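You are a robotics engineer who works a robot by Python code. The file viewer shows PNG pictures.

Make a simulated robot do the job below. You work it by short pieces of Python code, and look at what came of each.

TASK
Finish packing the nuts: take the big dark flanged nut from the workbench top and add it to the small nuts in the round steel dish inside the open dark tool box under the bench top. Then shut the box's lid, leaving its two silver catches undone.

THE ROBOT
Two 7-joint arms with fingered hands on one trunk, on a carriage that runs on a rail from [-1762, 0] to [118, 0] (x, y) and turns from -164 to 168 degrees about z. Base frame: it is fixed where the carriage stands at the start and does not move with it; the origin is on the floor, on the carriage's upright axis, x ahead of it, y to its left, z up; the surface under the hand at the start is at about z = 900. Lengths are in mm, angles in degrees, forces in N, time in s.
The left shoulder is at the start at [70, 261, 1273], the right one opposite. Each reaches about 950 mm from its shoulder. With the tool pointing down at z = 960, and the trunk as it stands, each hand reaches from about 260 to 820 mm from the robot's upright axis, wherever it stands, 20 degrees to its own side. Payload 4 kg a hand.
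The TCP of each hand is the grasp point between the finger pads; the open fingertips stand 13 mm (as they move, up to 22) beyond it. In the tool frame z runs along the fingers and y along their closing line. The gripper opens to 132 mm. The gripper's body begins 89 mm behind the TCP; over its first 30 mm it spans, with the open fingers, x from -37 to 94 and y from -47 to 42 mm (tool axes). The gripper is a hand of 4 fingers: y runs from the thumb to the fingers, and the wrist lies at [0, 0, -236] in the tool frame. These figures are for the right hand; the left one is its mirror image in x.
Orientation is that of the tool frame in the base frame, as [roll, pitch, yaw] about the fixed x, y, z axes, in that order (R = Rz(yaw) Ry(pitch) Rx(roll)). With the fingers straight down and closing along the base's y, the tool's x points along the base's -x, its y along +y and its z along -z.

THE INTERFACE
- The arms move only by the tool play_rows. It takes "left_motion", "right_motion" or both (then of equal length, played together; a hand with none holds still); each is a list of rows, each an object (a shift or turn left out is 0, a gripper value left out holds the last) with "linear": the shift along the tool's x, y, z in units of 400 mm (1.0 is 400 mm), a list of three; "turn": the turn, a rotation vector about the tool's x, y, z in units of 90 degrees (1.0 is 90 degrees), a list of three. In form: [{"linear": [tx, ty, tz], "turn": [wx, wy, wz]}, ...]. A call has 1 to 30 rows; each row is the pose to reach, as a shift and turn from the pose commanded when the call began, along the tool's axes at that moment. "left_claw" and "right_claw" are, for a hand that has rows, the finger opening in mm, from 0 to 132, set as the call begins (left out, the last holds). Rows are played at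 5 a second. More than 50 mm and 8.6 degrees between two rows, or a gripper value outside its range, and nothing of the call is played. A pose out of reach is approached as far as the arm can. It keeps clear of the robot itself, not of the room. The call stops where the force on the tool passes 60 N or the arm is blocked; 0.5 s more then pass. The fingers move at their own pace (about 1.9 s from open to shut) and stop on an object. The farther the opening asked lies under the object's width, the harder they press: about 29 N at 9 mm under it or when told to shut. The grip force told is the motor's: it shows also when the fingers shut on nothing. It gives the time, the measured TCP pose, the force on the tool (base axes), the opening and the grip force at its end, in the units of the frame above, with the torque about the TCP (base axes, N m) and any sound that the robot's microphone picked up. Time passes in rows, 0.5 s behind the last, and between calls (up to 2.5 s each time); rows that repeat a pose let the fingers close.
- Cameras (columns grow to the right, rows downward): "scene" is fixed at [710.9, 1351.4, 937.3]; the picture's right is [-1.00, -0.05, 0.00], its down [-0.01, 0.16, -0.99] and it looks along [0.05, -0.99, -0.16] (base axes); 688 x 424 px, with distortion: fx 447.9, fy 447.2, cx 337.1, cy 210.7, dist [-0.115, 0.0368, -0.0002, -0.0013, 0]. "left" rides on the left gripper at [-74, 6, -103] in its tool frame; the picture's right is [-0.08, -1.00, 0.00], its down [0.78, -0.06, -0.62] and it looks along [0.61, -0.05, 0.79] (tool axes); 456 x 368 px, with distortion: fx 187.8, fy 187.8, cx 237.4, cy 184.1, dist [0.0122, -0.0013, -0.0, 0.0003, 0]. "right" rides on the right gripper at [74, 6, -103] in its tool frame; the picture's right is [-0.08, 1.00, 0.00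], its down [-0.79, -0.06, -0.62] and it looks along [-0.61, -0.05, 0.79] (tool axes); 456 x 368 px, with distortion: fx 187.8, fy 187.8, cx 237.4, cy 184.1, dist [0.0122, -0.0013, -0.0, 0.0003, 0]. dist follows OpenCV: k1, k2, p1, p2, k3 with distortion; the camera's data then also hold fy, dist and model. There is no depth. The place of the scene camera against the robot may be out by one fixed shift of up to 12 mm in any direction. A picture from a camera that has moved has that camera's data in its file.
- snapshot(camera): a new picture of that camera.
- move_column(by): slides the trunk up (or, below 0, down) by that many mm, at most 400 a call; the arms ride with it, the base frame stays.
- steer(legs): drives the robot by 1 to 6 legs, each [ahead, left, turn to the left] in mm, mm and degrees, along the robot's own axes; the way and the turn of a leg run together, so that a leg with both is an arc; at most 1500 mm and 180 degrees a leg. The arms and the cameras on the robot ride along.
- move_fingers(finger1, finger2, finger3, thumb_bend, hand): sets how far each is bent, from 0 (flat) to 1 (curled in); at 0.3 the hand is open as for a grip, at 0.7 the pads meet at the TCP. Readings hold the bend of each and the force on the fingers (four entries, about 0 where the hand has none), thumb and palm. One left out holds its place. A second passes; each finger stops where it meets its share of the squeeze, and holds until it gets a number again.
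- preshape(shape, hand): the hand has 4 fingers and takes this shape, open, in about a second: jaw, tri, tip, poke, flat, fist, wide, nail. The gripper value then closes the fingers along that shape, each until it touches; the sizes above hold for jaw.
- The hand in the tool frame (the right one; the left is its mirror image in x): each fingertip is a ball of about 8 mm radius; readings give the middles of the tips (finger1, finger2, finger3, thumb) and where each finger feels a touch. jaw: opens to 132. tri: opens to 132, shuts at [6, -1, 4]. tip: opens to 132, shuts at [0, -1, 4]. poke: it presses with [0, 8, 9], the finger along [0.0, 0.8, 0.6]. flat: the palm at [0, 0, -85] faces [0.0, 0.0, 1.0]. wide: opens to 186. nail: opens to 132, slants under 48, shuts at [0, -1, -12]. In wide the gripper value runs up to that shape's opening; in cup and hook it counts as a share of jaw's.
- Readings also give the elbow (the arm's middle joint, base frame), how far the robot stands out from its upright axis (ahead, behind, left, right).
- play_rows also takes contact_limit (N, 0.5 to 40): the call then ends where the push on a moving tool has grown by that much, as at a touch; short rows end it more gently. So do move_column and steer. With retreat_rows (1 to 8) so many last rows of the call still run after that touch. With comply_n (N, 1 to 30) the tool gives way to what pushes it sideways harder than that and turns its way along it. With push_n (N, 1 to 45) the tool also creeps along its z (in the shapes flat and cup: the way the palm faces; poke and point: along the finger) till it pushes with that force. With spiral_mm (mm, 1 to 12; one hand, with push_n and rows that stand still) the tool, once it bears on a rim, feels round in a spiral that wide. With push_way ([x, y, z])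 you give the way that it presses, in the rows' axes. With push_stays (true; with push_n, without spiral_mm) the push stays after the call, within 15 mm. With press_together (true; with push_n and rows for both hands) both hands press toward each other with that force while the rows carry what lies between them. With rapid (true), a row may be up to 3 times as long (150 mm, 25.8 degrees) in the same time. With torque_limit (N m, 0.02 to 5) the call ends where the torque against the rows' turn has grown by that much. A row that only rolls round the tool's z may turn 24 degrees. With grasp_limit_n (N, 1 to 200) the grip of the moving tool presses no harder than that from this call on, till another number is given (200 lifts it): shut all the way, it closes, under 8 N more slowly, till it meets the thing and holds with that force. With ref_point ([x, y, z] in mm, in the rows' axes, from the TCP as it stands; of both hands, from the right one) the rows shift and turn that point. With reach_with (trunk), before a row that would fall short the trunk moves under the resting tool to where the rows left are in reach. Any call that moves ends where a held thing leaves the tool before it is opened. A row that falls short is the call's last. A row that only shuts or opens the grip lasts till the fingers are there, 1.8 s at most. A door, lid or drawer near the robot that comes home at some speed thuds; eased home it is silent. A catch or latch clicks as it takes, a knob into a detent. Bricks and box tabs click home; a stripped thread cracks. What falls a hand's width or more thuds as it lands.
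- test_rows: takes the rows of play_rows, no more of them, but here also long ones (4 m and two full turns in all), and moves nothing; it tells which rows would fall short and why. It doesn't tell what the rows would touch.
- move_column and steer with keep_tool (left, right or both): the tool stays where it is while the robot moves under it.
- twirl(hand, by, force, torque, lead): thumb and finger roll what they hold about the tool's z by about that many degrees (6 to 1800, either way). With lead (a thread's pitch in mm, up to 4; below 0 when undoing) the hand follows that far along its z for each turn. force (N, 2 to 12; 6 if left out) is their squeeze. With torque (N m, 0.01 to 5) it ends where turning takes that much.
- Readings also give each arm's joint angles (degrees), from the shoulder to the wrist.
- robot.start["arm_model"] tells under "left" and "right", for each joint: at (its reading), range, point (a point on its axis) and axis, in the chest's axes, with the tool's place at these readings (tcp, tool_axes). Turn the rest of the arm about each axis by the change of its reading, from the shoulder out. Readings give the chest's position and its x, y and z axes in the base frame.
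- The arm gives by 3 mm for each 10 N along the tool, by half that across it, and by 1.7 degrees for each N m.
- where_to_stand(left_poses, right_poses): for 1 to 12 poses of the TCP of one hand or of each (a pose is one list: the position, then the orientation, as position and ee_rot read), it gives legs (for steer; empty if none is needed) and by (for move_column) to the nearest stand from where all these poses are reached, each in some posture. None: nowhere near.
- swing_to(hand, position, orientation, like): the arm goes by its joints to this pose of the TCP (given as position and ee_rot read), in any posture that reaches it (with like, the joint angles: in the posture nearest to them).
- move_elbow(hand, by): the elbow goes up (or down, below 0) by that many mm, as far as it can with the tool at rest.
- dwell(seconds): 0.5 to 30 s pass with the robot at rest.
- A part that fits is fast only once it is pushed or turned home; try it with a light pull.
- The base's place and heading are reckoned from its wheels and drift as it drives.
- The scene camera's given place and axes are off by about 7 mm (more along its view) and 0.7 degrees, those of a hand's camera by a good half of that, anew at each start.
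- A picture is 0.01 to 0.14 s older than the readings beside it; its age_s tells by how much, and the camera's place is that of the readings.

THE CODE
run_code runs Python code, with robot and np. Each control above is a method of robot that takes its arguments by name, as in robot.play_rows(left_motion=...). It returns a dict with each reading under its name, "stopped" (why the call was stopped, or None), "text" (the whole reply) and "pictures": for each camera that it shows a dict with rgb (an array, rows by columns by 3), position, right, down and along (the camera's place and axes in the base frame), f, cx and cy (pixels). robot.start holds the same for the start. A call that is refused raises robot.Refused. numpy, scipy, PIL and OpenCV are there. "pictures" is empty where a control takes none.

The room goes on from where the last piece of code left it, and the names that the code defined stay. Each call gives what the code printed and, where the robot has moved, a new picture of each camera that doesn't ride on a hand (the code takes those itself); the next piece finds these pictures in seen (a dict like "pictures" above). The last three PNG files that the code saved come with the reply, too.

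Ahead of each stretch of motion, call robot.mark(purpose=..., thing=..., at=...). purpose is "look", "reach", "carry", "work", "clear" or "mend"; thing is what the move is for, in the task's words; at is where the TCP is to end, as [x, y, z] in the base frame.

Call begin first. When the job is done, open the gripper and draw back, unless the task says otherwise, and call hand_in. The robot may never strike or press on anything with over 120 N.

Request:
begin()

```text
The code runs in /workdir/runs/start0.
t: 0.0
left_position: [624.0, 299.0, 1150.3]
left_ee_rot: [180.0, 0.0, 180.0]
left_force: [0.4, -0.1, 0.0]
left_wrist_torque: [0.02, 0.01, -0.03]
left_grip_width: 131.7
left_grip_force: 0.1
left_shape: jaw
left_bend: [0.3, 0.3, 0.3, 0.3]
left_finger forces: [0.0, 0.1, 0.1, 0.0, 0.0, 0.1]
left_fingertips: [[-22.9, 73.7, 4.7], [0.0, 73.9, 4.9], [23.0, 73.5, 5.4], [0.4, -76.0, 4.0]]
left_joint angles: [89.7, 41.3, -69.7, 72.4, -96.6, 109.0, -60.0]
left_elbow: [369.4, 483.6, 1282.9]
right_position: [641.2, -205.7, 1137.0]
right_ee_rot: [180.0, 0.0, -179.9]
right_force: [0.0, -0.1, 0.0]
right_wrist_torque: [0.01, -0.03, -0.01]
right_grip_width: 131.9
right_grip_force: 0.1
right_shape: jaw
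right_bend: [0.3, 0.3, 0.3, 0.3]
right_finger forces: [0.0, 0.0, 0.1, 0.0, 0.0, 0.0]
right_fingertips: [[23.3, 74.2, 4.9], [0.1, 75.2, 5.6], [-23.1, 73.8, 5.2], [-0.4, -74.6, 4.1]]
right_joint angles: [91.5, 30.6, -74.9, 68.1, -94.8, 105.2, 127.0]
right_elbow: [405.2, -425.9, 1290.1]
trunk travel left (down, up): [-750.0, 190.0]
robot x, y, heading: [1.2, -1.0, 0.1]
stands out: [732.0, 1972.0, 563.0, 504.0]
chest position: [0.2, 0.2, 1273.0]
chest axes: [[1.0, 0.0, 0.0], [0.0, 1.0, 0.0], [0.0, 0.0, 1.0]]
at 0 s; pictures: scene
```

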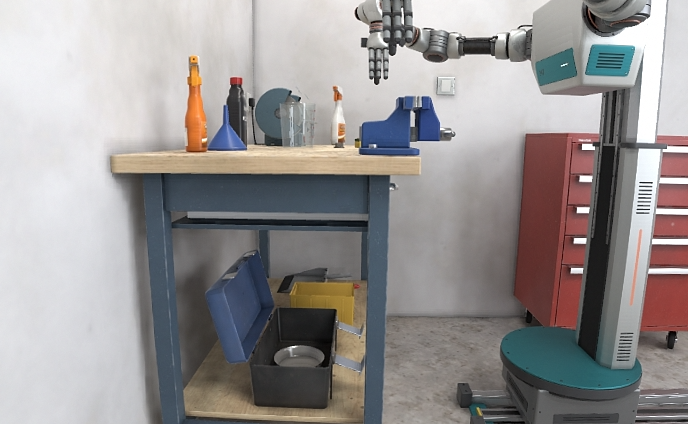

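```python
from PIL import Image
import json
print(robot.start.keys())
print(robot.start['arm_model'])
P={}
for c in ['scene','left','right']:
    r=robot.snapshot(camera=c)
    p=r['pictures'][c]; P[c]=p
    print(c,{k:v for k,v in p.items() if k!='rgb'})
    im=Image.fromarray(p['rgb']); im.resize((im.width*2,im.height*2),Image.LANCZOS).save(c+'.png')
```

```text
dict_keys(['stopped', 'text', 't', 'left_position', 'left_ee_rot', 'left_force', 'left_wrist_torque', 'left_grip_width', 'left_grip_force', 'left_shape', 'left_bend', 'left_finger forces', 'left_fingertips', 'left_joint angles', 'left_elbow', 'right_position', 'right_ee_rot', 'right_force', 'right_wrist_torque', 'right_grip_width', 'right_grip_force', 'right_shape', 'right_bend', 'right_finger forces', 'right_fingertips', 'right_joint angles', 'right_elbow', 'trunk travel left (down, up)', 'robot x, y, heading', 'stands out', 'chest position', 'chest axes', 'pictures', 'arm_model'])
{'left': {'at': [89.66, 41.25, -69.69, 72.36, -96.58, 109.03, -60.04], 'range': [[-66.0, 170.0], [-23.0, 147.0], [-147.0, 147.0], [2.0, 144.0], [-164.0, 164.0], [-115.0, 115.0], [-172.0, 172.0]], 'point': [[70.0, 187.9, 0.0], [70.0, 261.0, 0.0], [154.0, 334.7, -0.5], [369.6, 484.6, 9.1], [472.7, 461.1, 40.2], [624.4, 298.9, 113.4], [624.4, 298.9, 58.4]], 'axis': [[0.0, -1.0, 0.0], [0.0059, 0.0, 1.0], [-0.7518, -0.6594, 0.0044], [0.2233, -0.2609, -0.9392], [-0.8191, 0.4721, -0.326], [0.4993, 0.8664, 0.0], [0.0001, 0.0, 1.0]], 'slides': [False, False, False, False, False, False, False], 'tcp': [624.4, 298.9, -122.9], 'tool_axes': [[-1.0, 0.0, 0.0001], [0.0, 1.0, 0.0], [-0.0001, 0.0, -1.0]]}, 'right': {'at': [91.49, 30.65, -74.92, 68.07, -94.81, 105.17, 126.96], 'range': [[-66.0, 170.0], [-23.0, 147.0], [-147.0, 147.0], [2.0, 144.0],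 [-164.0, 164.0], [-115.0, 115.0], [-172.0, 172.0]], 'point': [[70.0, -188.0, 0.0], [70.0, -261.1, 0.0], [166.1, -318.0, 2.5], [405.6, -425.0, 16.9], [506.5, -388.2, 42.0], [640.9, -206.0, 100.8], [640.9, -206.0, 45.8]], 'axis': [[0.0, -1.0, 0.0], [0.026, 0.0, -0.9997], [0.86, -0.5098, 0.0224], [-0.1577, -0.2238, 0.9618], [0.7713, 0.5802, 0.2615], [-0.6012, 0.7991, 0.0001], [-0.0002, 0.0, -1.0]], 'slides': [False, False, False, False, False, False, False], 'tcp': [640.8, -206.0, -135.6], 'tool_axes': [[-1.0, 0.0001, 0.0002], [0.0001, 1.0, 0.0], [-0.0002, 0.0, -1.0]]}}
scene {'position': array([ 710.9, 1351.4,  937.3]), 'right': array([-0.9986, -0.0529,  0.    ]), 'down': array([-0.0085,  0.1604, -0.987 ]), 'along': array([ 0.0522, -0.9856, -0.1606]), 'f': 447.9, 'cx': 337.1, 'cy': 210.7, 'fy': 447.2, 'dist': array([-0.115 ,  0.0368, -0.0002, -0.0013,  0.    ]), 'model': 'radial', 'age_s': 0.069}
left {'position': array([ 698.7,  303.7, 1252.5]), 'right': array([ 7.840e-02, -9.969e-01, -6.000e-04]), 'down': array([-0.7854, -0.0621,  0.6158]), 'along': array([-0.6139, -0.0478, -0.7879]), 'f': 187.8, 'cx': 237.4, 'cy': 184.1, 'fy': 187.8, 'dist': array([ 0.0122, -0.0013, -0.    ,  0.0003,  0.    ]), 'model': 'radial', 'age_s': 0.048}
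right {'position': array([ 568.1, -201.4, 1238.6]), 'right': array([ 7.80e-02,  9.97e-01, -2.00e-04]), 'down': array([ 0.7857, -0.0613,  0.6156]), 'along': array([ 0.6137, -0.0481, -0.7881]), 'f': 187.8, 'cx': 237.4, 'cy': 184.1, 'fy': 187.8, 'dist': array([ 0.0122, -0.0013, -0.    ,  0.0003,  0.    ]), 'model': 'radial', 'age_s': 0.02}
at 0 s; pictures: scene.png, left.png, right.png
```

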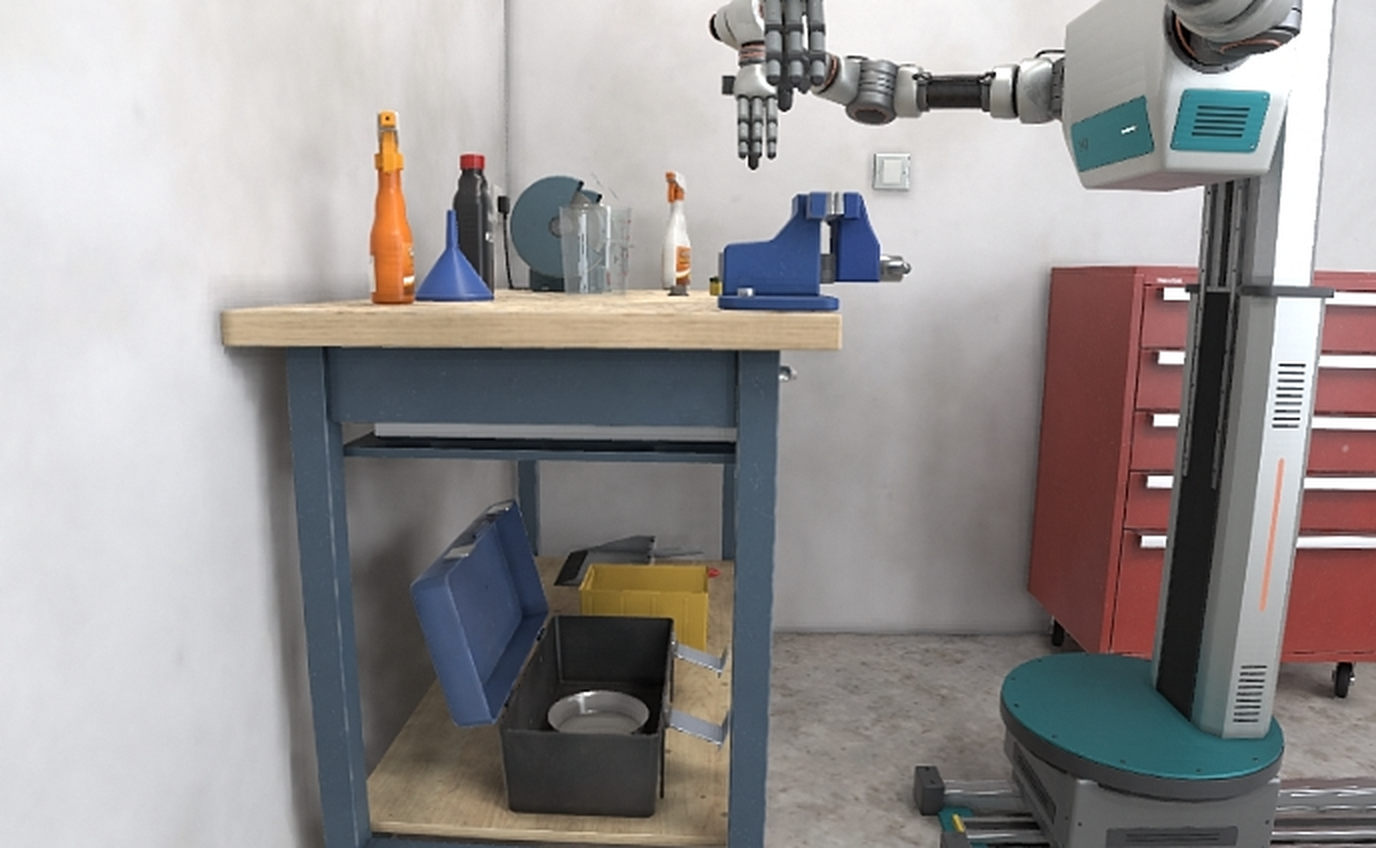

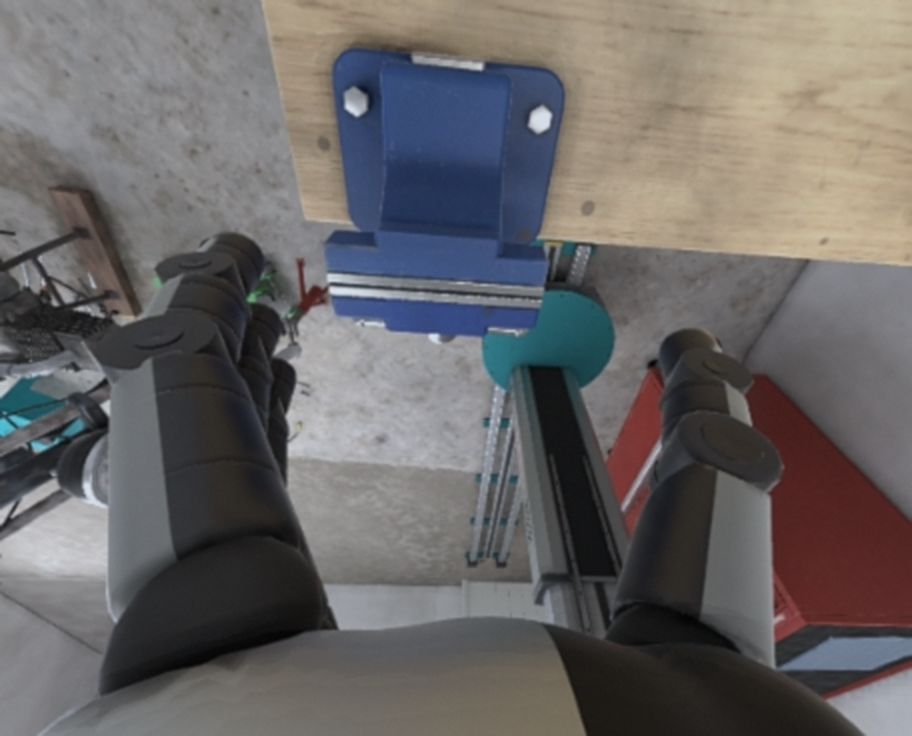

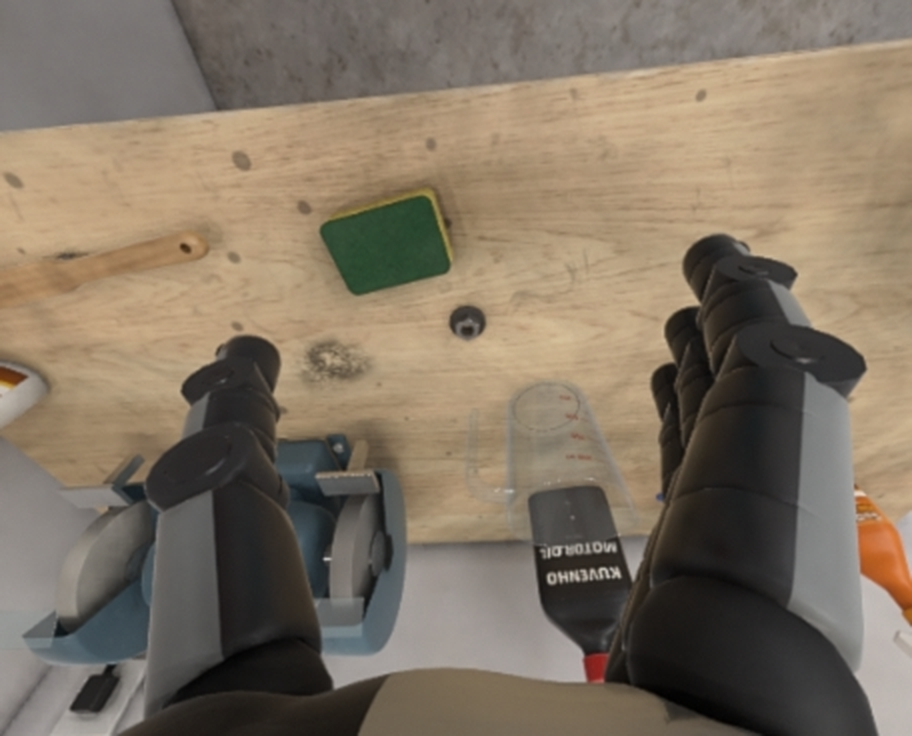

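```python
import cv2
from scipy.spatial.transform import Rotation as Rot
np.set_printoptions(precision=1,suppress=True)
def Kof(p): return np.array([[p['f'],0,p['cx']],[0,p.get('fy',p['f']),p['cy']],[0,0,1.]])
def ray(p,u,v):
    n=cv2.undistortPoints(np.array([[[u,v]]],float),Kof(p),np.array(p['dist'],float))[0,0]
    d=n[0]*np.array(p['right'])+n[1]*np.array(p['down'])+np.array(p['along'])
    return np.array(p['position'],float),d/np.linalg.norm(d)
def onplane(p,u,v,val,ax=2):
    o,d=ray(p,u,v); return o+d*(val-o[ax])/d[ax]
def proj(p,X):
    X=np.atleast_2d(np.array(X,float))-p['position']
    C=np.stack([X@p['right'],X@p['down'],X@p['along']],1)
    return cv2.projectPoints(C,np.zeros(3),np.zeros(3),Kof(p),np.array(p['dist'],float))[0][:,0]
def tri(*obs):
    A=np.zeros((3,3));b=np.zeros(3);R=[]
    for p,u,v in obs:
        o,d=ray(p,u,v);M=np.eye(3)-np.outer(d,d);A+=M;b+=M@o;R.append((o,M))
    X=np.linalg.solve(A,b); return X,[round(float(np.linalg.norm(M@(X-o))),1) for o,M in R]
def crop(p,x0,y0,x1,y1,s,name,gamma=1,grid=10):
    from PIL import ImageDraw
    a=p['rgb'][y0:y1,x0:x1]
    a=(255*(a/255.)**gamma).astype(np.uint8)
    im=Image.fromarray(a).resize(((x1-x0)*s,(y1-y0)*s),Image.BICUBIC)
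    d=ImageDraw.Draw(im)
    if grid:
        for x in range((x0//grid+1)*grid,x1,grid):
            X=(x-x0+.5)*s; d.line([X,0,X,6],fill='red'); d.text((X-8,8),str(x),fill='red')
        for y in range((y0//grid+1)*grid,y1,grid):
            Y=(y-y0+.5)*s; d.line([0,Y,6,Y],fill='red'); d.text((8,Y-5),str(y),fill='red')
    im.save(name)
crop(P['right'],213,141,253,181,20,'a.png',0.7,5)
crop(P['scene'],320,128,360,160,20,'b.png',0.7,5)
crop(P['scene'],170,235,400,424,6,'c.png',0.7)
print(tri((P['right'],233.5,161),(P['scene'],339,145.5)))
print(onplane(P['right'],233.5,161,905))
```

```text
(array([ 778.6, -225. ,  906.4]), [10.5, 10.5])
[ 767.2 -225.1  905. ]
at 0 s; pictures: a.png, b.png, c.png
```

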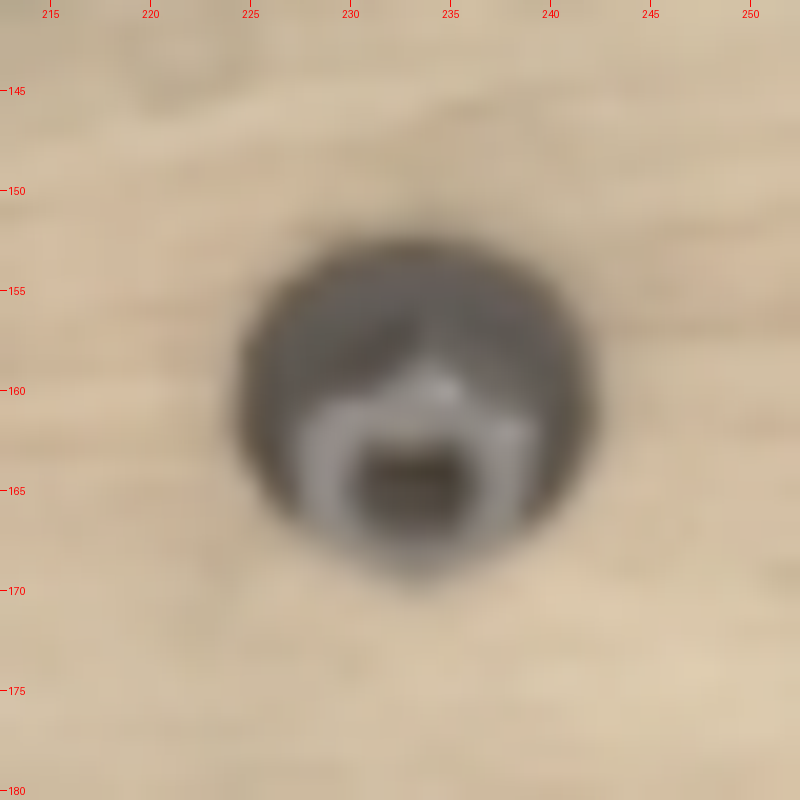

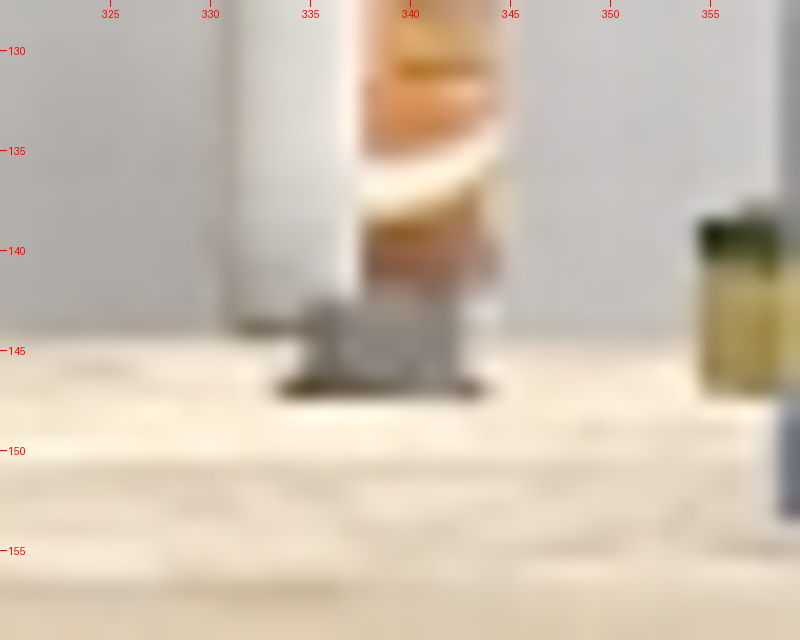

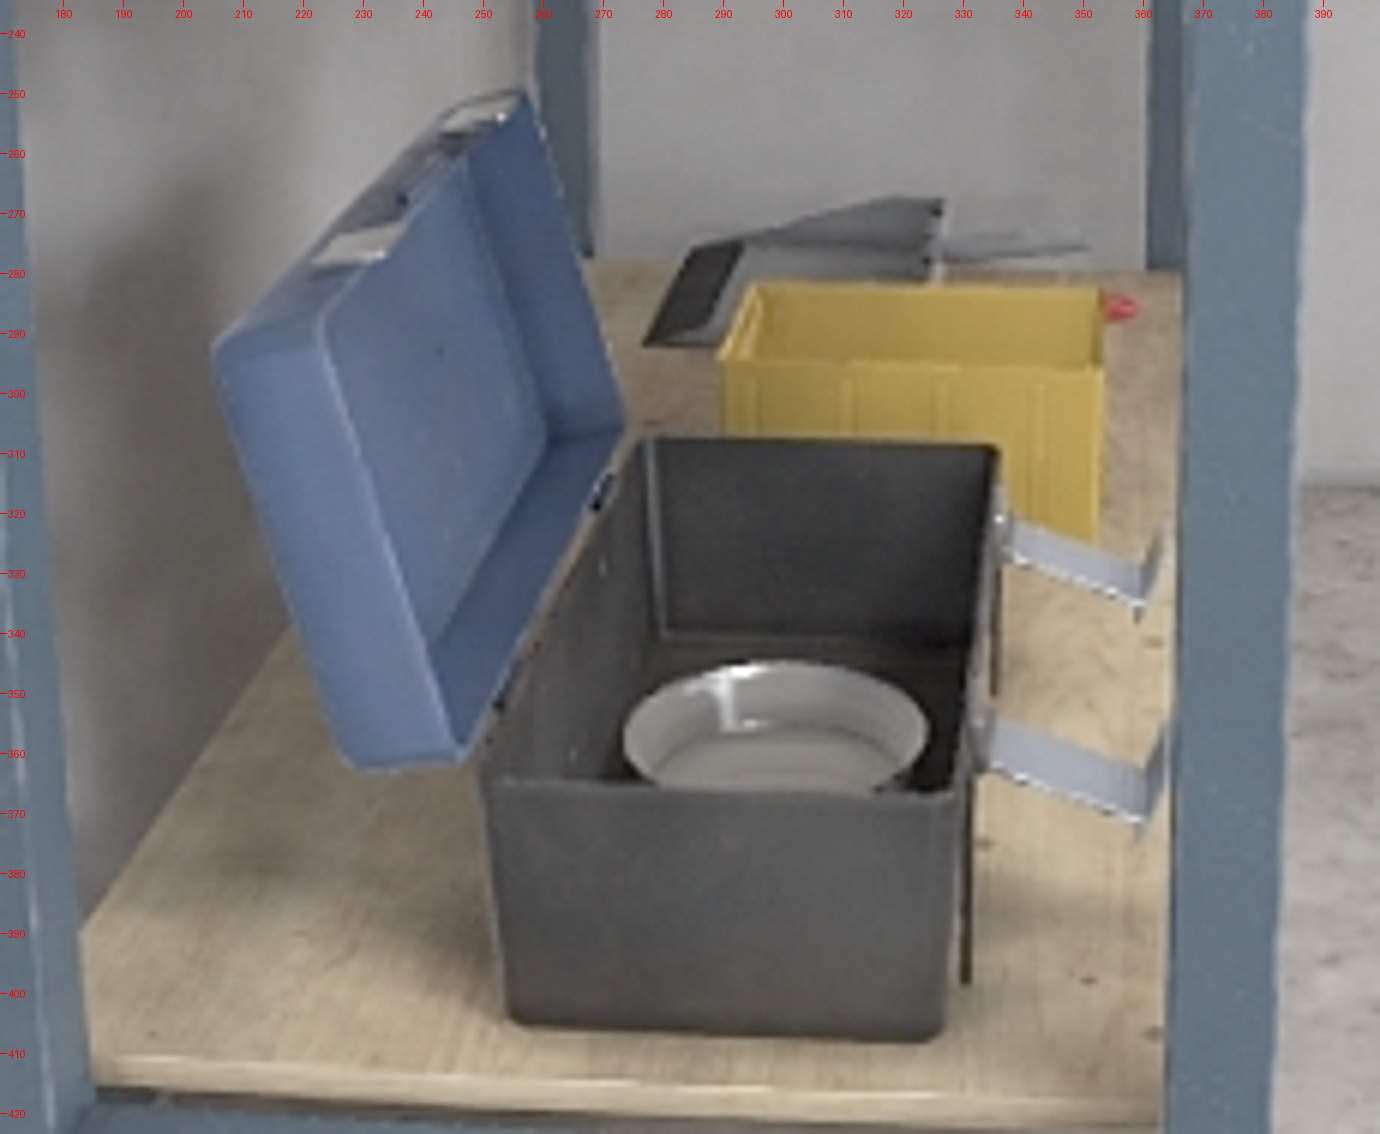

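```python
L,R_,S=P['left'],P['right'],P['scene']
for n,uv in dict(corner=(152,109.5),edgeL=(131.5,0),front=(455,132)).items(): print(n,onplane(L,*uv,900))
for uv in [(0,66),(110,55.5),(455,19.5),(210,272),(255,270)]: print('R',onplane(R_,*uv,900))
for n,uv in dict(nut=(233.2,160.2),nl=(224.3,160.5),nr=(242.3,160.5),jug=(273,203),jugl=(256,203),jugr=(290,203),sp1=(178,147),sp2=(226,134)).items(): print(n,onplane(R_,*uv,902))
print('nut top',onplane(R_,233.2,164.7,916))
print('scene corner',onplane(S,420.5,157,470,1),onplane(S,110.5,155,470,1))
crop(S,90,130,440,260,4,'a.png',0.7)
crop(S,400,250,688,424,4,'b.png',0.7)
```

```text
corner [582.9 450.1 900. ]
edgeL [724.8 448.3 900. ]
front [ 584.6 -126.7  900. ]
R [ 577.2 -563.4  900. ]
R [ 576.1 -391.5  900. ]
R [575.1  90.7 900. ]
R [1223.4 -351.4  900. ]
R [1221.8 -190.   900. ]
nut [ 767.  -225.7  902. ]
nl [ 766.3 -244.2  902. ]
nr [ 769.2 -207.   902. ]
jug [ 896. -139.  902.]
jugl [ 892.8 -180.8  902. ]
jugr [899.2 -97.3 902. ]
sp1 [ 728.8 -331.3  902. ]
sp2 [ 709.3 -234.   902. ]
nut top [ 769.2 -225.7  916. ]
scene corner [594.6 470.  901.4] [1227.   470.   906.6]
at 0 s; pictures: a.png, b.png
```

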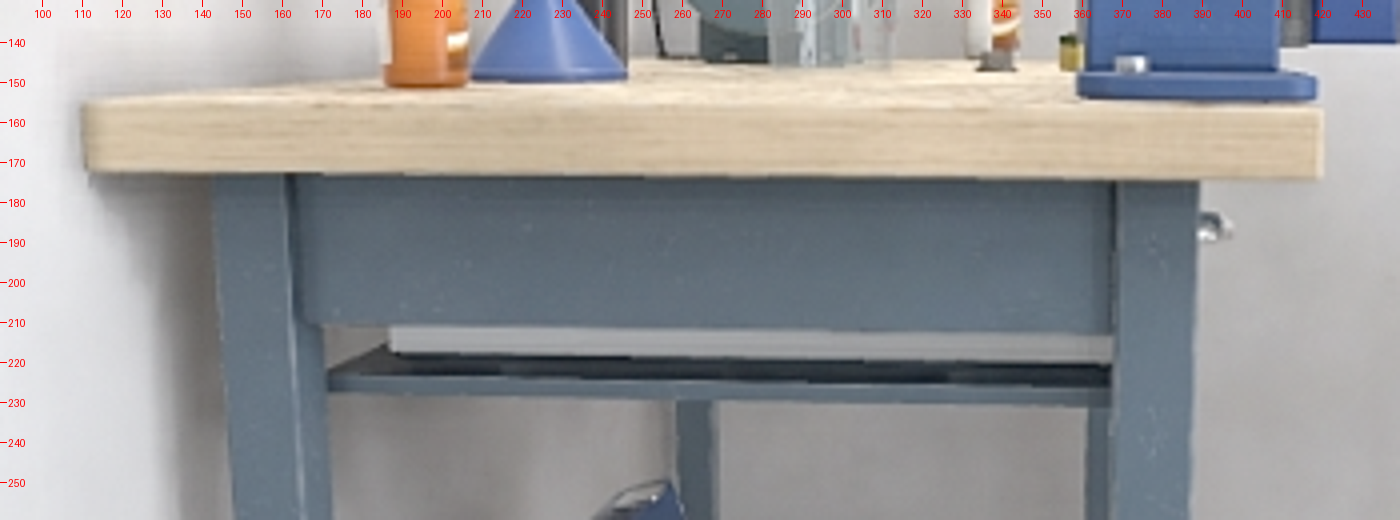

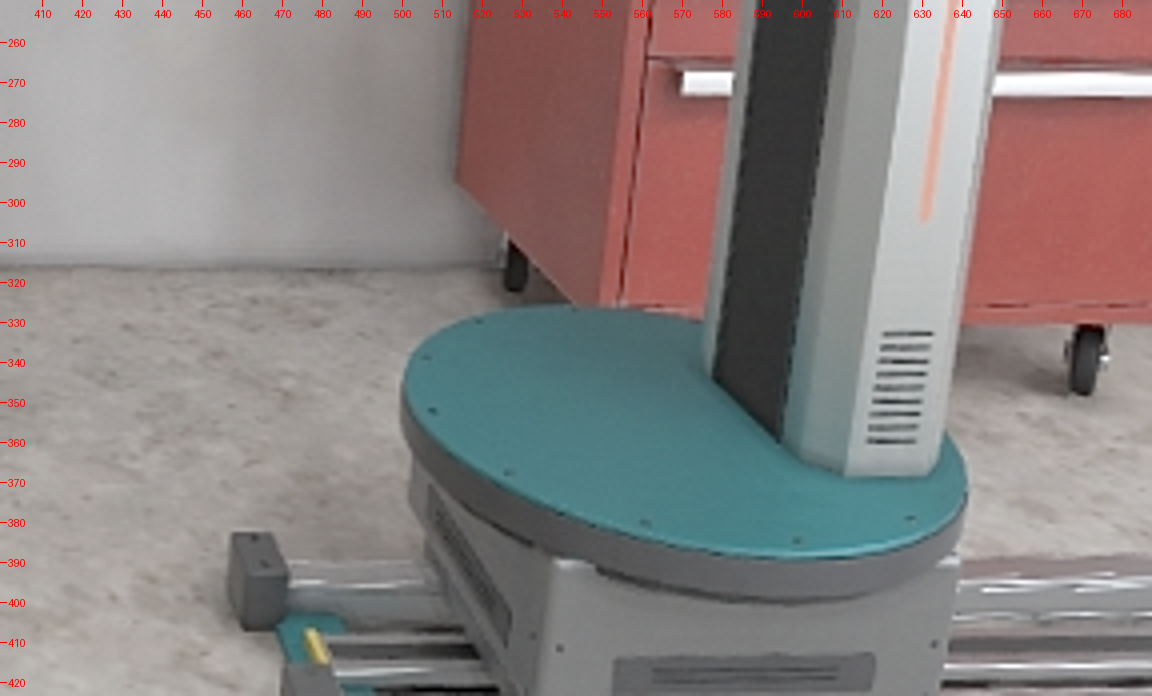

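```python
def corr(p,yaw=-0.72,pitch=0):
    q=dict(p); Rz=Rot.from_euler('z',yaw,degrees=True)*Rot.from_rotvec(np.array(p['right'])*np.radians(pitch))
    for k in['right','down','along']: q[k]=Rz.apply(p[k])
    return q
S2=corr(S)
print('nut',onplane(S2,338.6,147.3,-225,1),'corner',onplane(S2,420.5,157,450,1),onplane(S2,110.5,155,450,1),onplane(S2,420.5,174,450,1))
for y in [380,400,420]:
    print('y',y)
    for n,uv in dict(legF0=(389,176),legF1=(368.5,176),legB1=(161,174),legB0=(143,174),apr=(367,212),shelfF=(363,418),shelfB=(186,412),under=(367,231)).items(): print('  ',n,onplane(S2,*uv,y,1))
for z in [330,345,360,380]:
    print('z',z)
    for n,uv in dict(bFL=(326.5,408),bBL=(254.5,405),shelfF=(363,417),shelfFar=(361,280),shelfFarB=(268,278)).items(): print('  ',n,onplane(S2,*uv,z,2))
```

```text
nut [ 769.2 -225.   905.5] corner [580.4 450.  900.5] [1223.6  450.   906.1] [579.6 450.  866.4]
y 380
   legF0 [637.5 380.  856.1]
   legF1 [682.  380.  855.9]
   legB1 [1145.3  380.   860. ]
   legB0 [1188.   380.   860.2]
   apr [684.4 380.  776.6]
   shelfF [686.6 380.  266.7]
   shelfB [1128.   380.   265.5]
   under [683.9 380.  734. ]
y 400
   legF0 [639.  400.  857.8]
   legF1 [682.5 400.  857.6]
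   legB1 [1136.4  400.   861.6]
   legB0 [1178.2  400.   861.8]
   apr [684.9 400.  779.9]
   shelfF [687.1 400.  280.5]
   shelfB [1119.4  400.   279.3]
   under [684.5 400.  738.2]
y 420
   legF0 [640.6 420.  859.5]
   legF1 [683.1 420.  859.3]
   legB1 [1127.4  420.   863.2]
   legB0 [1168.4  420.   863.4]
   apr [685.5 420.  783.3]
   shelfF [687.6 420.  294.3]
   shelfB [1110.8  420.   293.1]
   under [685.  420.  742.4]
z 330
   bFL [771.8 436.5 330. ]
   bBL [939.1 433.7 330. ]
   shelfF [688.8 468.  330. ]
   shelfFar [ 682.4 -511.5  330. ]
   shelfFarB [1090.5 -521.4  330. ]
z 345
   bFL [770.3 459.1 345. ]
   bBL [933.4 456.4 345. ]
   shelfF [689.4 489.8 345. ]
   shelfFar [ 683.1 -465.5  345. ]
   shelfFarB [1081.1 -475.2  345. ]
z 360
   bFL [768.8 481.7 360. ]
   bBL [927.8 479.1 360. ]
   shelfF [689.9 511.7 360. ]
   shelfFar [ 683.8 -419.5  360. ]
   shelfFarB [1071.7 -428.9  360. ]
z 380
   bFL [766.8 511.8 380. ]
   bBL [920.3 509.3 380. ]
   shelfF [690.7 540.8 380. ]
   shelfFar [ 684.8 -358.1  380. ]
   shelfFarB [1059.2 -367.2  380. ]
at 0 s; pictures: none, as the robot has not moved
```

```python
from scipy.spatial.transform import Slerp
from scipy.interpolate import CubicSpline, PchipInterpolator
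ST={'r':robot.start}
def upd(r):
    ST['r']=r; return r
def pose(h='right'):
    r=ST['r']; return np.array(r[h+'_position'],float),Rot.from_euler('xyz',r[h+'_ee_rot'],degrees=True)
def ori(h,t,roll=0):
    # heading h, tilt t from straight down towards the heading; camera (right hand) on the far/top side; roll about tool z
    return Rot.from_euler('z',h,degrees=True)*Rot.from_euler('y',-t,degrees=True)*Rot.from_euler('x',180,degrees=True)*Rot.from_euler('z',roll,degrees=True)
def torows(poses,h='right',p0=None):
    p,R=p0 if p0 else pose(h)
    return [dict(linear=(R.inv().apply(np.array(q)-p)/400).tolist(),turn=((R.inv()*Q).as_rotvec()/(np.pi/2)).tolist()) for q,Q in poses]
def steps(poses,h='right'):
    p,R=pose(h);o=[]
    for q,Q in poses:
        o.append((np.linalg.norm(q-p),np.degrees((R.inv()*Q).magnitude())));p,R=q,Q
    return np.array(o).max(0)
def ease(n,a=0.25):
    t=(np.arange(1,n+1)-.5)/n; v=np.minimum(1,np.minimum(t,1-t)/a+0.15); s=np.cumsum(v); return s/s[-1]
def line(q,Q,n,h='right',a=.25):
    p,R=pose(h); sl=Slerp([0,1],Rot.concatenate([R,Q]))
    return [(p+(np.array(q,float)-p)*s,sl(min(s,1.))) for s in ease(n,a)]
def show(r,h='right'):
    for k in ['stopped','t']+[h+'_'+x for x in ['position','ee_rot','force','wrist_torque','grip_width','grip_force','bend','finger forces','fingertips','joint angles','elbow']]+['chest position','robot x, y, heading']:
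        print(k,r.get(k))
    ex=[l for l in r['text'].split('\n') if not any(l.startswith(s) for s in ['left_','right_','t:','chest','robot x','stands out'])]
    print(ex)
def snap(c,name=None,s=2,g=0.8):
    p=robot.snapshot(camera=c)['pictures'][c]
    if name: crop(p,0,0,p['rgb'].shape[1],p['rgb'].shape[0],s,name,g,20)
    return p
for y in [(228,162),(234.3,159.3),(239,162),(238.6,167),(233.3,169.5),(227.8,166.7)]: print(onplane(R_,*y,916))
for z in [275,285,295]:
    a=onplane(S2,326.5,408,z);b=onplane(S2,254.5,405,z); y=(a[1]+b[1])/2
    rf=onplane(S2,329,367,y,1); rb=onplane(S2,249.5,364,y,1); zr=(rf[2]+rb[2])/2
    print(z,a,b,'rim',rf,rb,'far',onplane(S2,336,309,zr),onplane(S2,275.5,307.5,zr))
    print('   lid',onplane(S2,222.5,286.5,y,1),onplane(S2,205,292,y,1),onplane(S2,246,361,y,1),onplane(S2,227.5,362.5,y,1))
    print('   dish',[onplane(S2,*uv,z+28) for uv in [(273.5,357),(324.5,357),(299,344.5)]])
p0,R0=pose()
NUT=np.array([767.5,-225.5,900])
tgt=np.array([750,-225.5,975.])
ps=[]
for s in ease(28,.18):
    sp=s
    ps.append((p0+(tgt-p0)*np.array([s,s,s**1.5]),ori(0,15*s,180*(1-s))))
print(steps(ps), Rot.from_matrix(ps[14][1].as_matrix()).as_euler('xyz',degrees=True))
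print(robot.test_rows(right_motion=torows(ps))['text'])
```

```text
[ 762.  -235.4  916. ]
[ 756.9 -222.4  916. ]
[ 763.8 -213.5  916. ]
[ 775.5 -215.2  916. ]
[ 780.7 -226.5  916. ]
[ 773.1 -237.   916. ]
275 [777.4 353.7 275. ] [959.7 350.6 275. ] rim [770.8 352.1 387.9] [966.8 352.1 390.2] far [769.9 -24.4 389.1] [968.7 -28.  389.1]
   lid [1023.7  352.1  590. ] [1067.4  352.1  575.1] [975.2 352.1 398. ] [1022.   352.1  392.2]
   dish [array([946.6, 146.8, 303. ]), array([796.7, 139. , 303. ]), array([881.7,  61. , 303. ])]
285 [776.3 368.7 285. ] [956.  365.7 285. ] rim [769.9 367.2 396.2] [963.  367.2 398.5] far [769.   -3.6 397.3] [964.8  -7.2 397.3]
   lid [1019.   367.2  595.2] [1062.   367.2  580.5] [971.2 367.2 406.2] [1017.3  367.2  400.4]
   dish [array([942.9, 165.7, 313. ]), array([795.4, 158.1, 313. ]), array([879. ,  81.3, 313. ])]
295 [775.3 383.8 295. ] [952.2 380.9 295. ] rim [769.  382.3 404.5] [959.1 382.3 406.7] far [768.1  17.1 405.6] [960.9  13.6 405.6]
   lid [1014.2  382.3  600.4] [1056.6  382.3  586. ] [967.2 382.3 414.3] [1012.6  382.3  408.6]
   dish [array([939.2, 184.7, 323. ]), array([794. , 177.3, 323. ]), array([876.3, 101.7, 323. ])]
[10.4  7.4] [-172.    -1.   -82.7]
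every row is in reach
right fingertips at the last pose, as now bent (base frame): [[773.0, -300.0, 976.0], [751.0, -300.0, 970.0], [729.0, -300.0, 964.0], [751.0, -151.0, 971.0]]
at 0 s; pictures: scene
```

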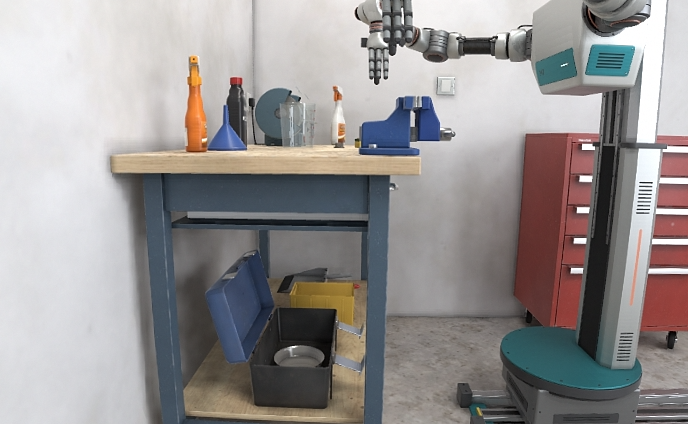

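```python
for uv in [(176,146),(225.5,135.5),(214,97),(160,115)]: print('sponge',onplane(R_,*uv,930))
robot.mark(purpose='reach',thing='big dark flanged nut',at=[767,-225,920])
r=upd(robot.preshape(shape='tip',hand='right')); show(r)
snap('right','a.png')
```

```text
sponge [ 713.2 -323.5  930. ]
sponge [ 700.2 -232.5  930. ]
sponge [ 637.3 -242.7  930. ]
sponge [ 657.4 -333.9  930. ]
stopped None
t 0.9
right_position [641.2, -205.8, 1136.9]
right_ee_rot [180.0, 0.0, -179.9]
right_force [0.2, 0.5, -0.7]
right_wrist_torque [-0.01, 0.01, 0.01]
right_grip_width 132.0
right_grip_force 0.0
right_bend [0.03, 0.3, 0.03, 0.27]
right_finger forces [0.1, 0.1, 0.0, 0.1, 0.0, 0.1]
right_fingertips [[23.3, 100.3, -11.4], [0.1, 75.2, 5.6], [-22.8, 101.9, -11.5], [-0.5, -76.3, 4.0]]
right_joint angles [91.5, 30.7, -74.9, 68.1, -94.8, 105.2, 127.0]
right_elbow [405.2, -425.9, 1290.1]
chest position [0.2, 0.2, 1273.0]
robot x, y, heading [1.2, -1.0, 0.1]
['trunk travel left (down, up): [-750.0, 190.0]']
at 1 s; pictures: scene, a.png
```

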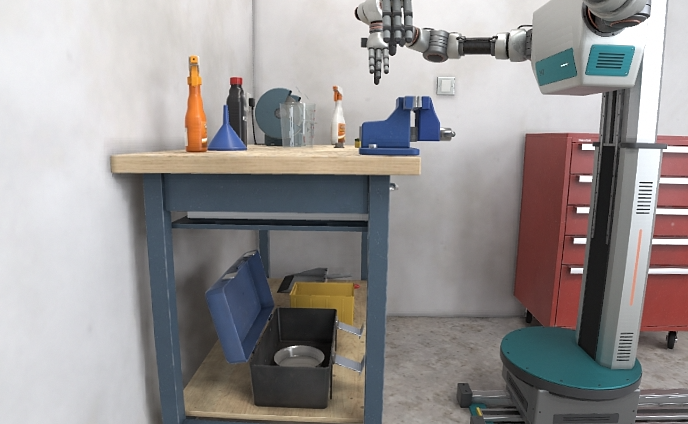

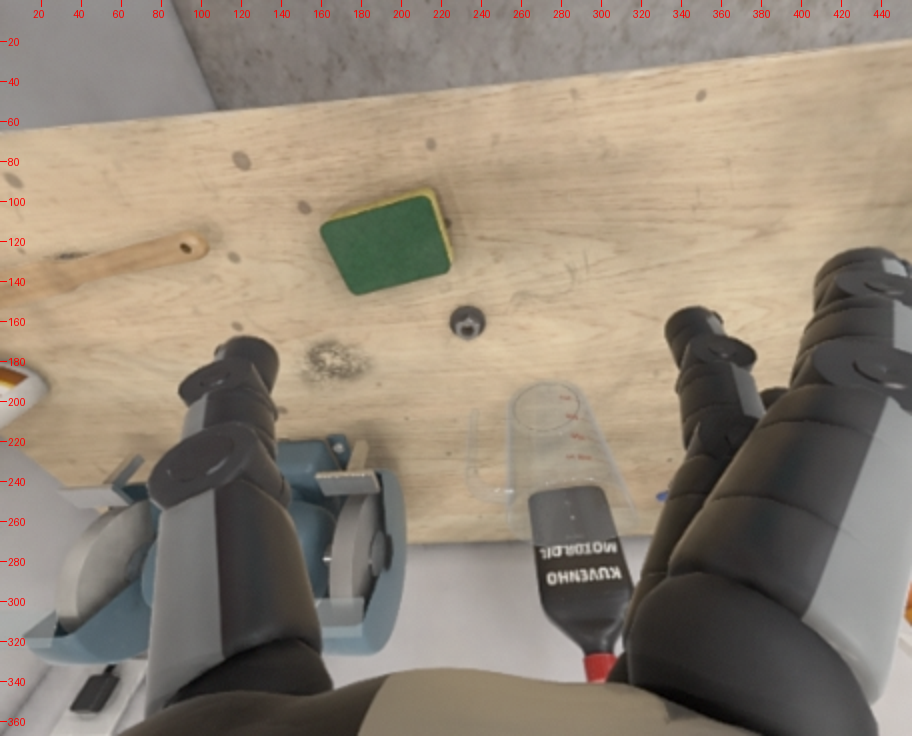

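```python
p0,R0=pose()
tgt=np.array([753,-225,968.])
ps=[(p0+(tgt-p0)*np.array([s,s,s**1.5]),ori(-3*s,15*s,180*(1-s))) for s in ease(27,.18)]
print(steps(ps))
r=upd(robot.play_rows(right_motion=torows(ps),right_claw=52)); show(r)
R1=snap('right','a.png')
print(proj(R1,[[767.5,-225.5,902],[767.5,-225.5,916]]))
```

```text
[11.2  7.6]
stopped None
t 6.8
right_position [753.2, -224.4, 969.5]
right_ee_rot [179.7, -14.9, -3.0]
right_force [0.4, -0.2, -0.7]
right_wrist_torque [-0.01, 0.01, 0.01]
right_grip_width 52.0
right_grip_force 0.1
right_bend [0.02, 0.54, 0.02, 0.54]
right_finger forces [0.0, 0.0, 0.0, 0.0, 0.1, 0.0]
right_fingertips [[23.3, 100.3, -11.4], [-0.2, 33.9, 5.2], [-22.8, 101.9, -11.5], [0.2, -36.6, 3.6]]
right_joint angles [83.7, 26.7, -87.5, 53.9, -102.3, 73.8, -58.3]
right_elbow [411.4, -400.0, 1229.1]
chest position [-0.3, -0.7, 1266.0]
robot x, y, heading [1.2, -1.0, 0.1]
["right joints allow a turn about the tool's z of: [230.0, -110.0]", 'trunk travel left (down, up): [-750.0, 190.0]']
[[236.7 139.6]
 [236.4 142.3]]
at 7 s; pictures: scene, a.png
```

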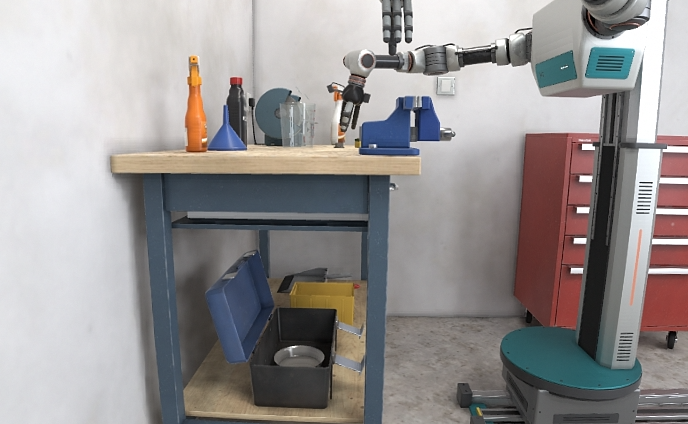

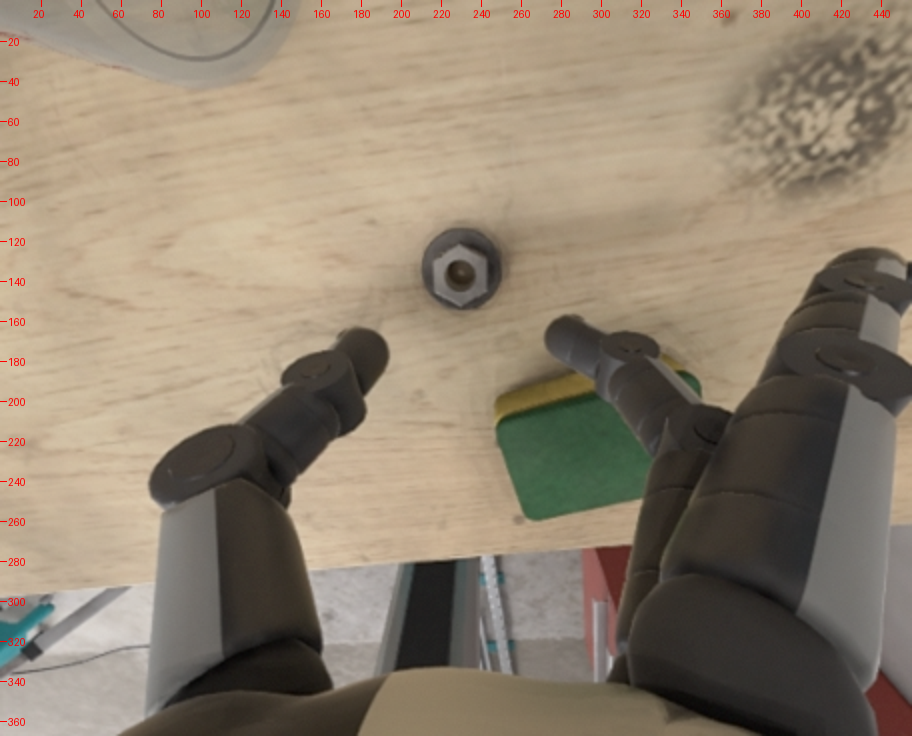

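```python
crop(R1,200,104,260,164,14,'a.png',0.7,5)
print('flange',tri((R_,233.3,160.4),(R1,230,133.5)))
print('top',tri((R_,233.2,164.7),(R1,229.8,136.5)))
for z in [900,903]: print(z,[onplane(R1,*uv,z) for uv in [(210,134),(250,134),(230,113),(230,154)]])
p,R=pose()
ft=np.array(ST['r']['right_fingertips'])
print(proj(R1,p+R.apply(ft)))
crop(R1,140,140,340,220,6,'b.png',0.7,10)
```

```text
flange (array([ 772.4, -222.7,  894.9]), [3.4, 3.4])
top (array([ 772.2, -223. ,  912.2]), [3.0, 3.0])
900 [array([ 775.7, -200.3,  900. ]), array([ 770.8, -238.9,  900. ]), array([ 792.2, -222.4,  900. ]), array([ 753.7, -216.8,  900. ])]
903 [array([ 776.1, -200.8,  903. ]), array([ 771.3, -238.8,  903. ]), array([ 792.3, -222.6,  903. ]), array([ 754.4, -217. ,  903. ])]
[[425.2 143.5]
 [285.2 171.4]
 [390.7 206.8]
 [183.6 178.7]]
at 7 s; pictures: a.png, b.png
```

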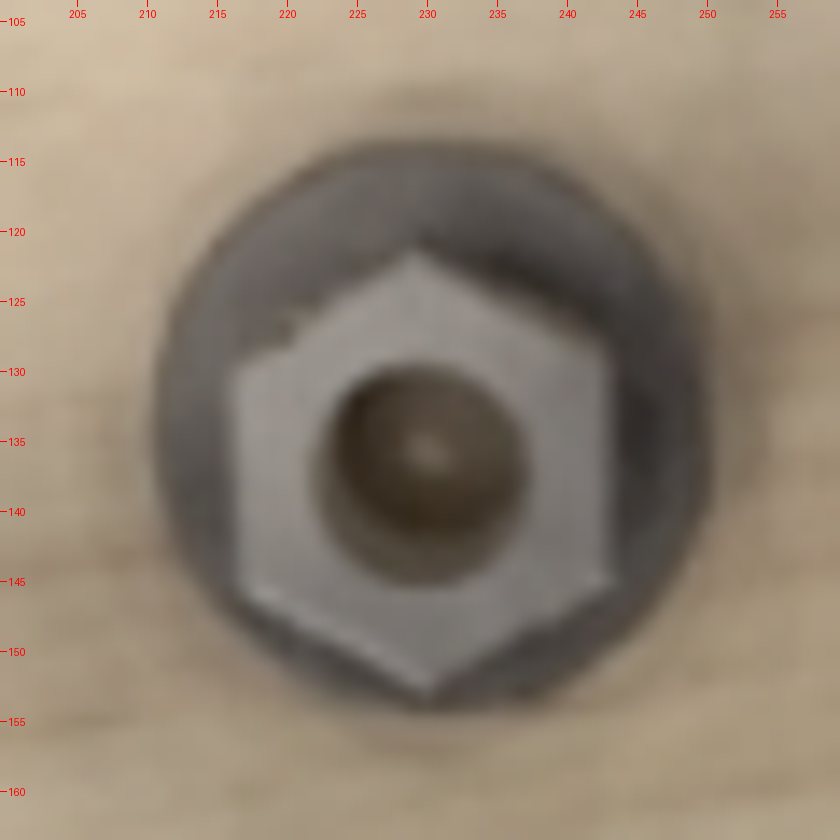

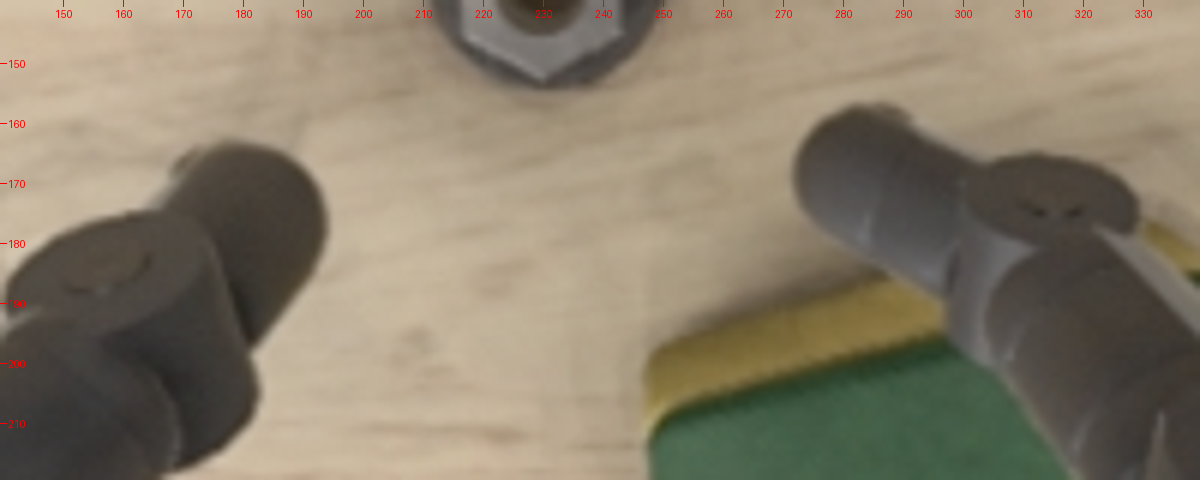

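```python
def cR(p,du=-2.2,dv=-2.5):
    q=dict(p); r_,d_,a_=[np.array(p[k]) for k in['right','down','along']]
    Q=Rot.from_rotvec(d_*(-du/187.8)+r_*(dv/187.8))
    for k in['right','down','along']: q[k]=Q.apply(p[k])
    return q
A,B=cR(R_),cR(R1)
print(proj(B,p+R.apply(ft)))
print('flange',tri((A,233.3,160.4),(B,230.3,133.9)))
print('top',tri((A,233.2,164.7),(B,229.7,137.3)))
for z in [897,900,903]:
    print(z,onplane(A,233.3,160.4,z+2),onplane(B,230.3,133.9,z+2),np.linalg.norm(onplane(A,224.3,160.5,z+2)-onplane(A,242.3,160.5,z+2)),np.linalg.norm(onplane(B,210.3,134,z+2)-onplane(B,250.3,134,z+2)))
    print('  edge',onplane(A,110,55.5,z),onplane(A,300,33.5,z),onplane(B,30,294.5,z),onplane(B,230,277.5,z))
print('hex',onplane(B,229.1,121.3,917),onplane(B,230,153.2,917))
```

```text
[[421.4 141.4]
 [282.9 168.9]
 [386.7 204.1]
 [181.2 176.2]]
flange (array([ 771.5, -221.7,  905.9]), [0.4, 0.4])
top (array([ 771.2, -221.8,  922.5]), [0.4, 0.4])
897 [ 775.8 -221.7  899. ] [ 770.4 -221.7  899. ] 37.8962165054124 39.19797949529935
  edge [ 582.2 -389.5  897. ] [ 576.2 -110.1  897. ] [574.9 105.9 897. ] [ 572.9 -193.4  897. ]
900 [ 774.  -221.5  902. ] [ 770.8 -221.8  902. ] 37.5614442747992 38.573144540539
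  edge [ 582.1 -387.9  900. ] [ 576.1 -110.9  900. ] [578.5 100.6 900. ] [ 576.4 -194.   900. ]
903 [ 772.1 -221.3  905. ] [ 771.3 -222.   905. ] 37.226672044186 37.94830958577866
  edge [ 582.  -386.2  903. ] [ 576.  -111.7  903. ] [582.   95.2 903. ] [ 580.  -194.7  903. ]
hex [ 783.7 -223.2  917. ] [ 755.9 -220.1  917. ]
at 7 s; pictures: none, as the robot has not moved
```

```python
ps=line([770.2,-222.7,918.5],ori(-5,15),8)
r=upd(robot.play_rows(right_motion=torows(ps),right_claw=44,contact_limit=4)); show(r)
R2=cR(snap('right','a.png'))
print(proj(R2,[[771.3,-221.8,904],[771.3,-221.8,920]]))
crop(R2,160,120,310,230,7,'b.png',0.7,10)
```

```text
stopped None
t 9.5
right_position [768.3, -223.7, 916.4]
right_ee_rot [-179.5, -15.2, -5.4]
right_force [0.5, 0.2, -0.4]
right_wrist_torque [0.01, -0.01, -0.01]
right_grip_width 43.7
right_grip_force 0.0
right_bend [0.01, 0.57, 0.01, 0.57]
right_finger forces [0.1, 0.0, 0.0, 0.0, 0.0, 0.0]
right_fingertips [[22.6, 103.8, -13.0], [-0.1, 29.9, 4.9], [-23.1, 103.5, -12.5], [0.0, -30.7, 2.6]]
right_joint angles [79.4, 22.5, -87.4, 44.9, -103.0, 68.6, -60.4]
right_elbow [418.6, -375.5, 1203.4]
chest position [-0.2, -0.8, 1266.0]
robot x, y, heading [1.2, -1.0, 0.1]
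["right joints allow a turn about the tool's z of: [230.0, -110.0]", 'trunk travel left (down, up): [-743.0, 197.0]']
[[234.1 169.7]
 [233.3 177.9]]
at 10 s; pictures: scene, a.png, b.png
```

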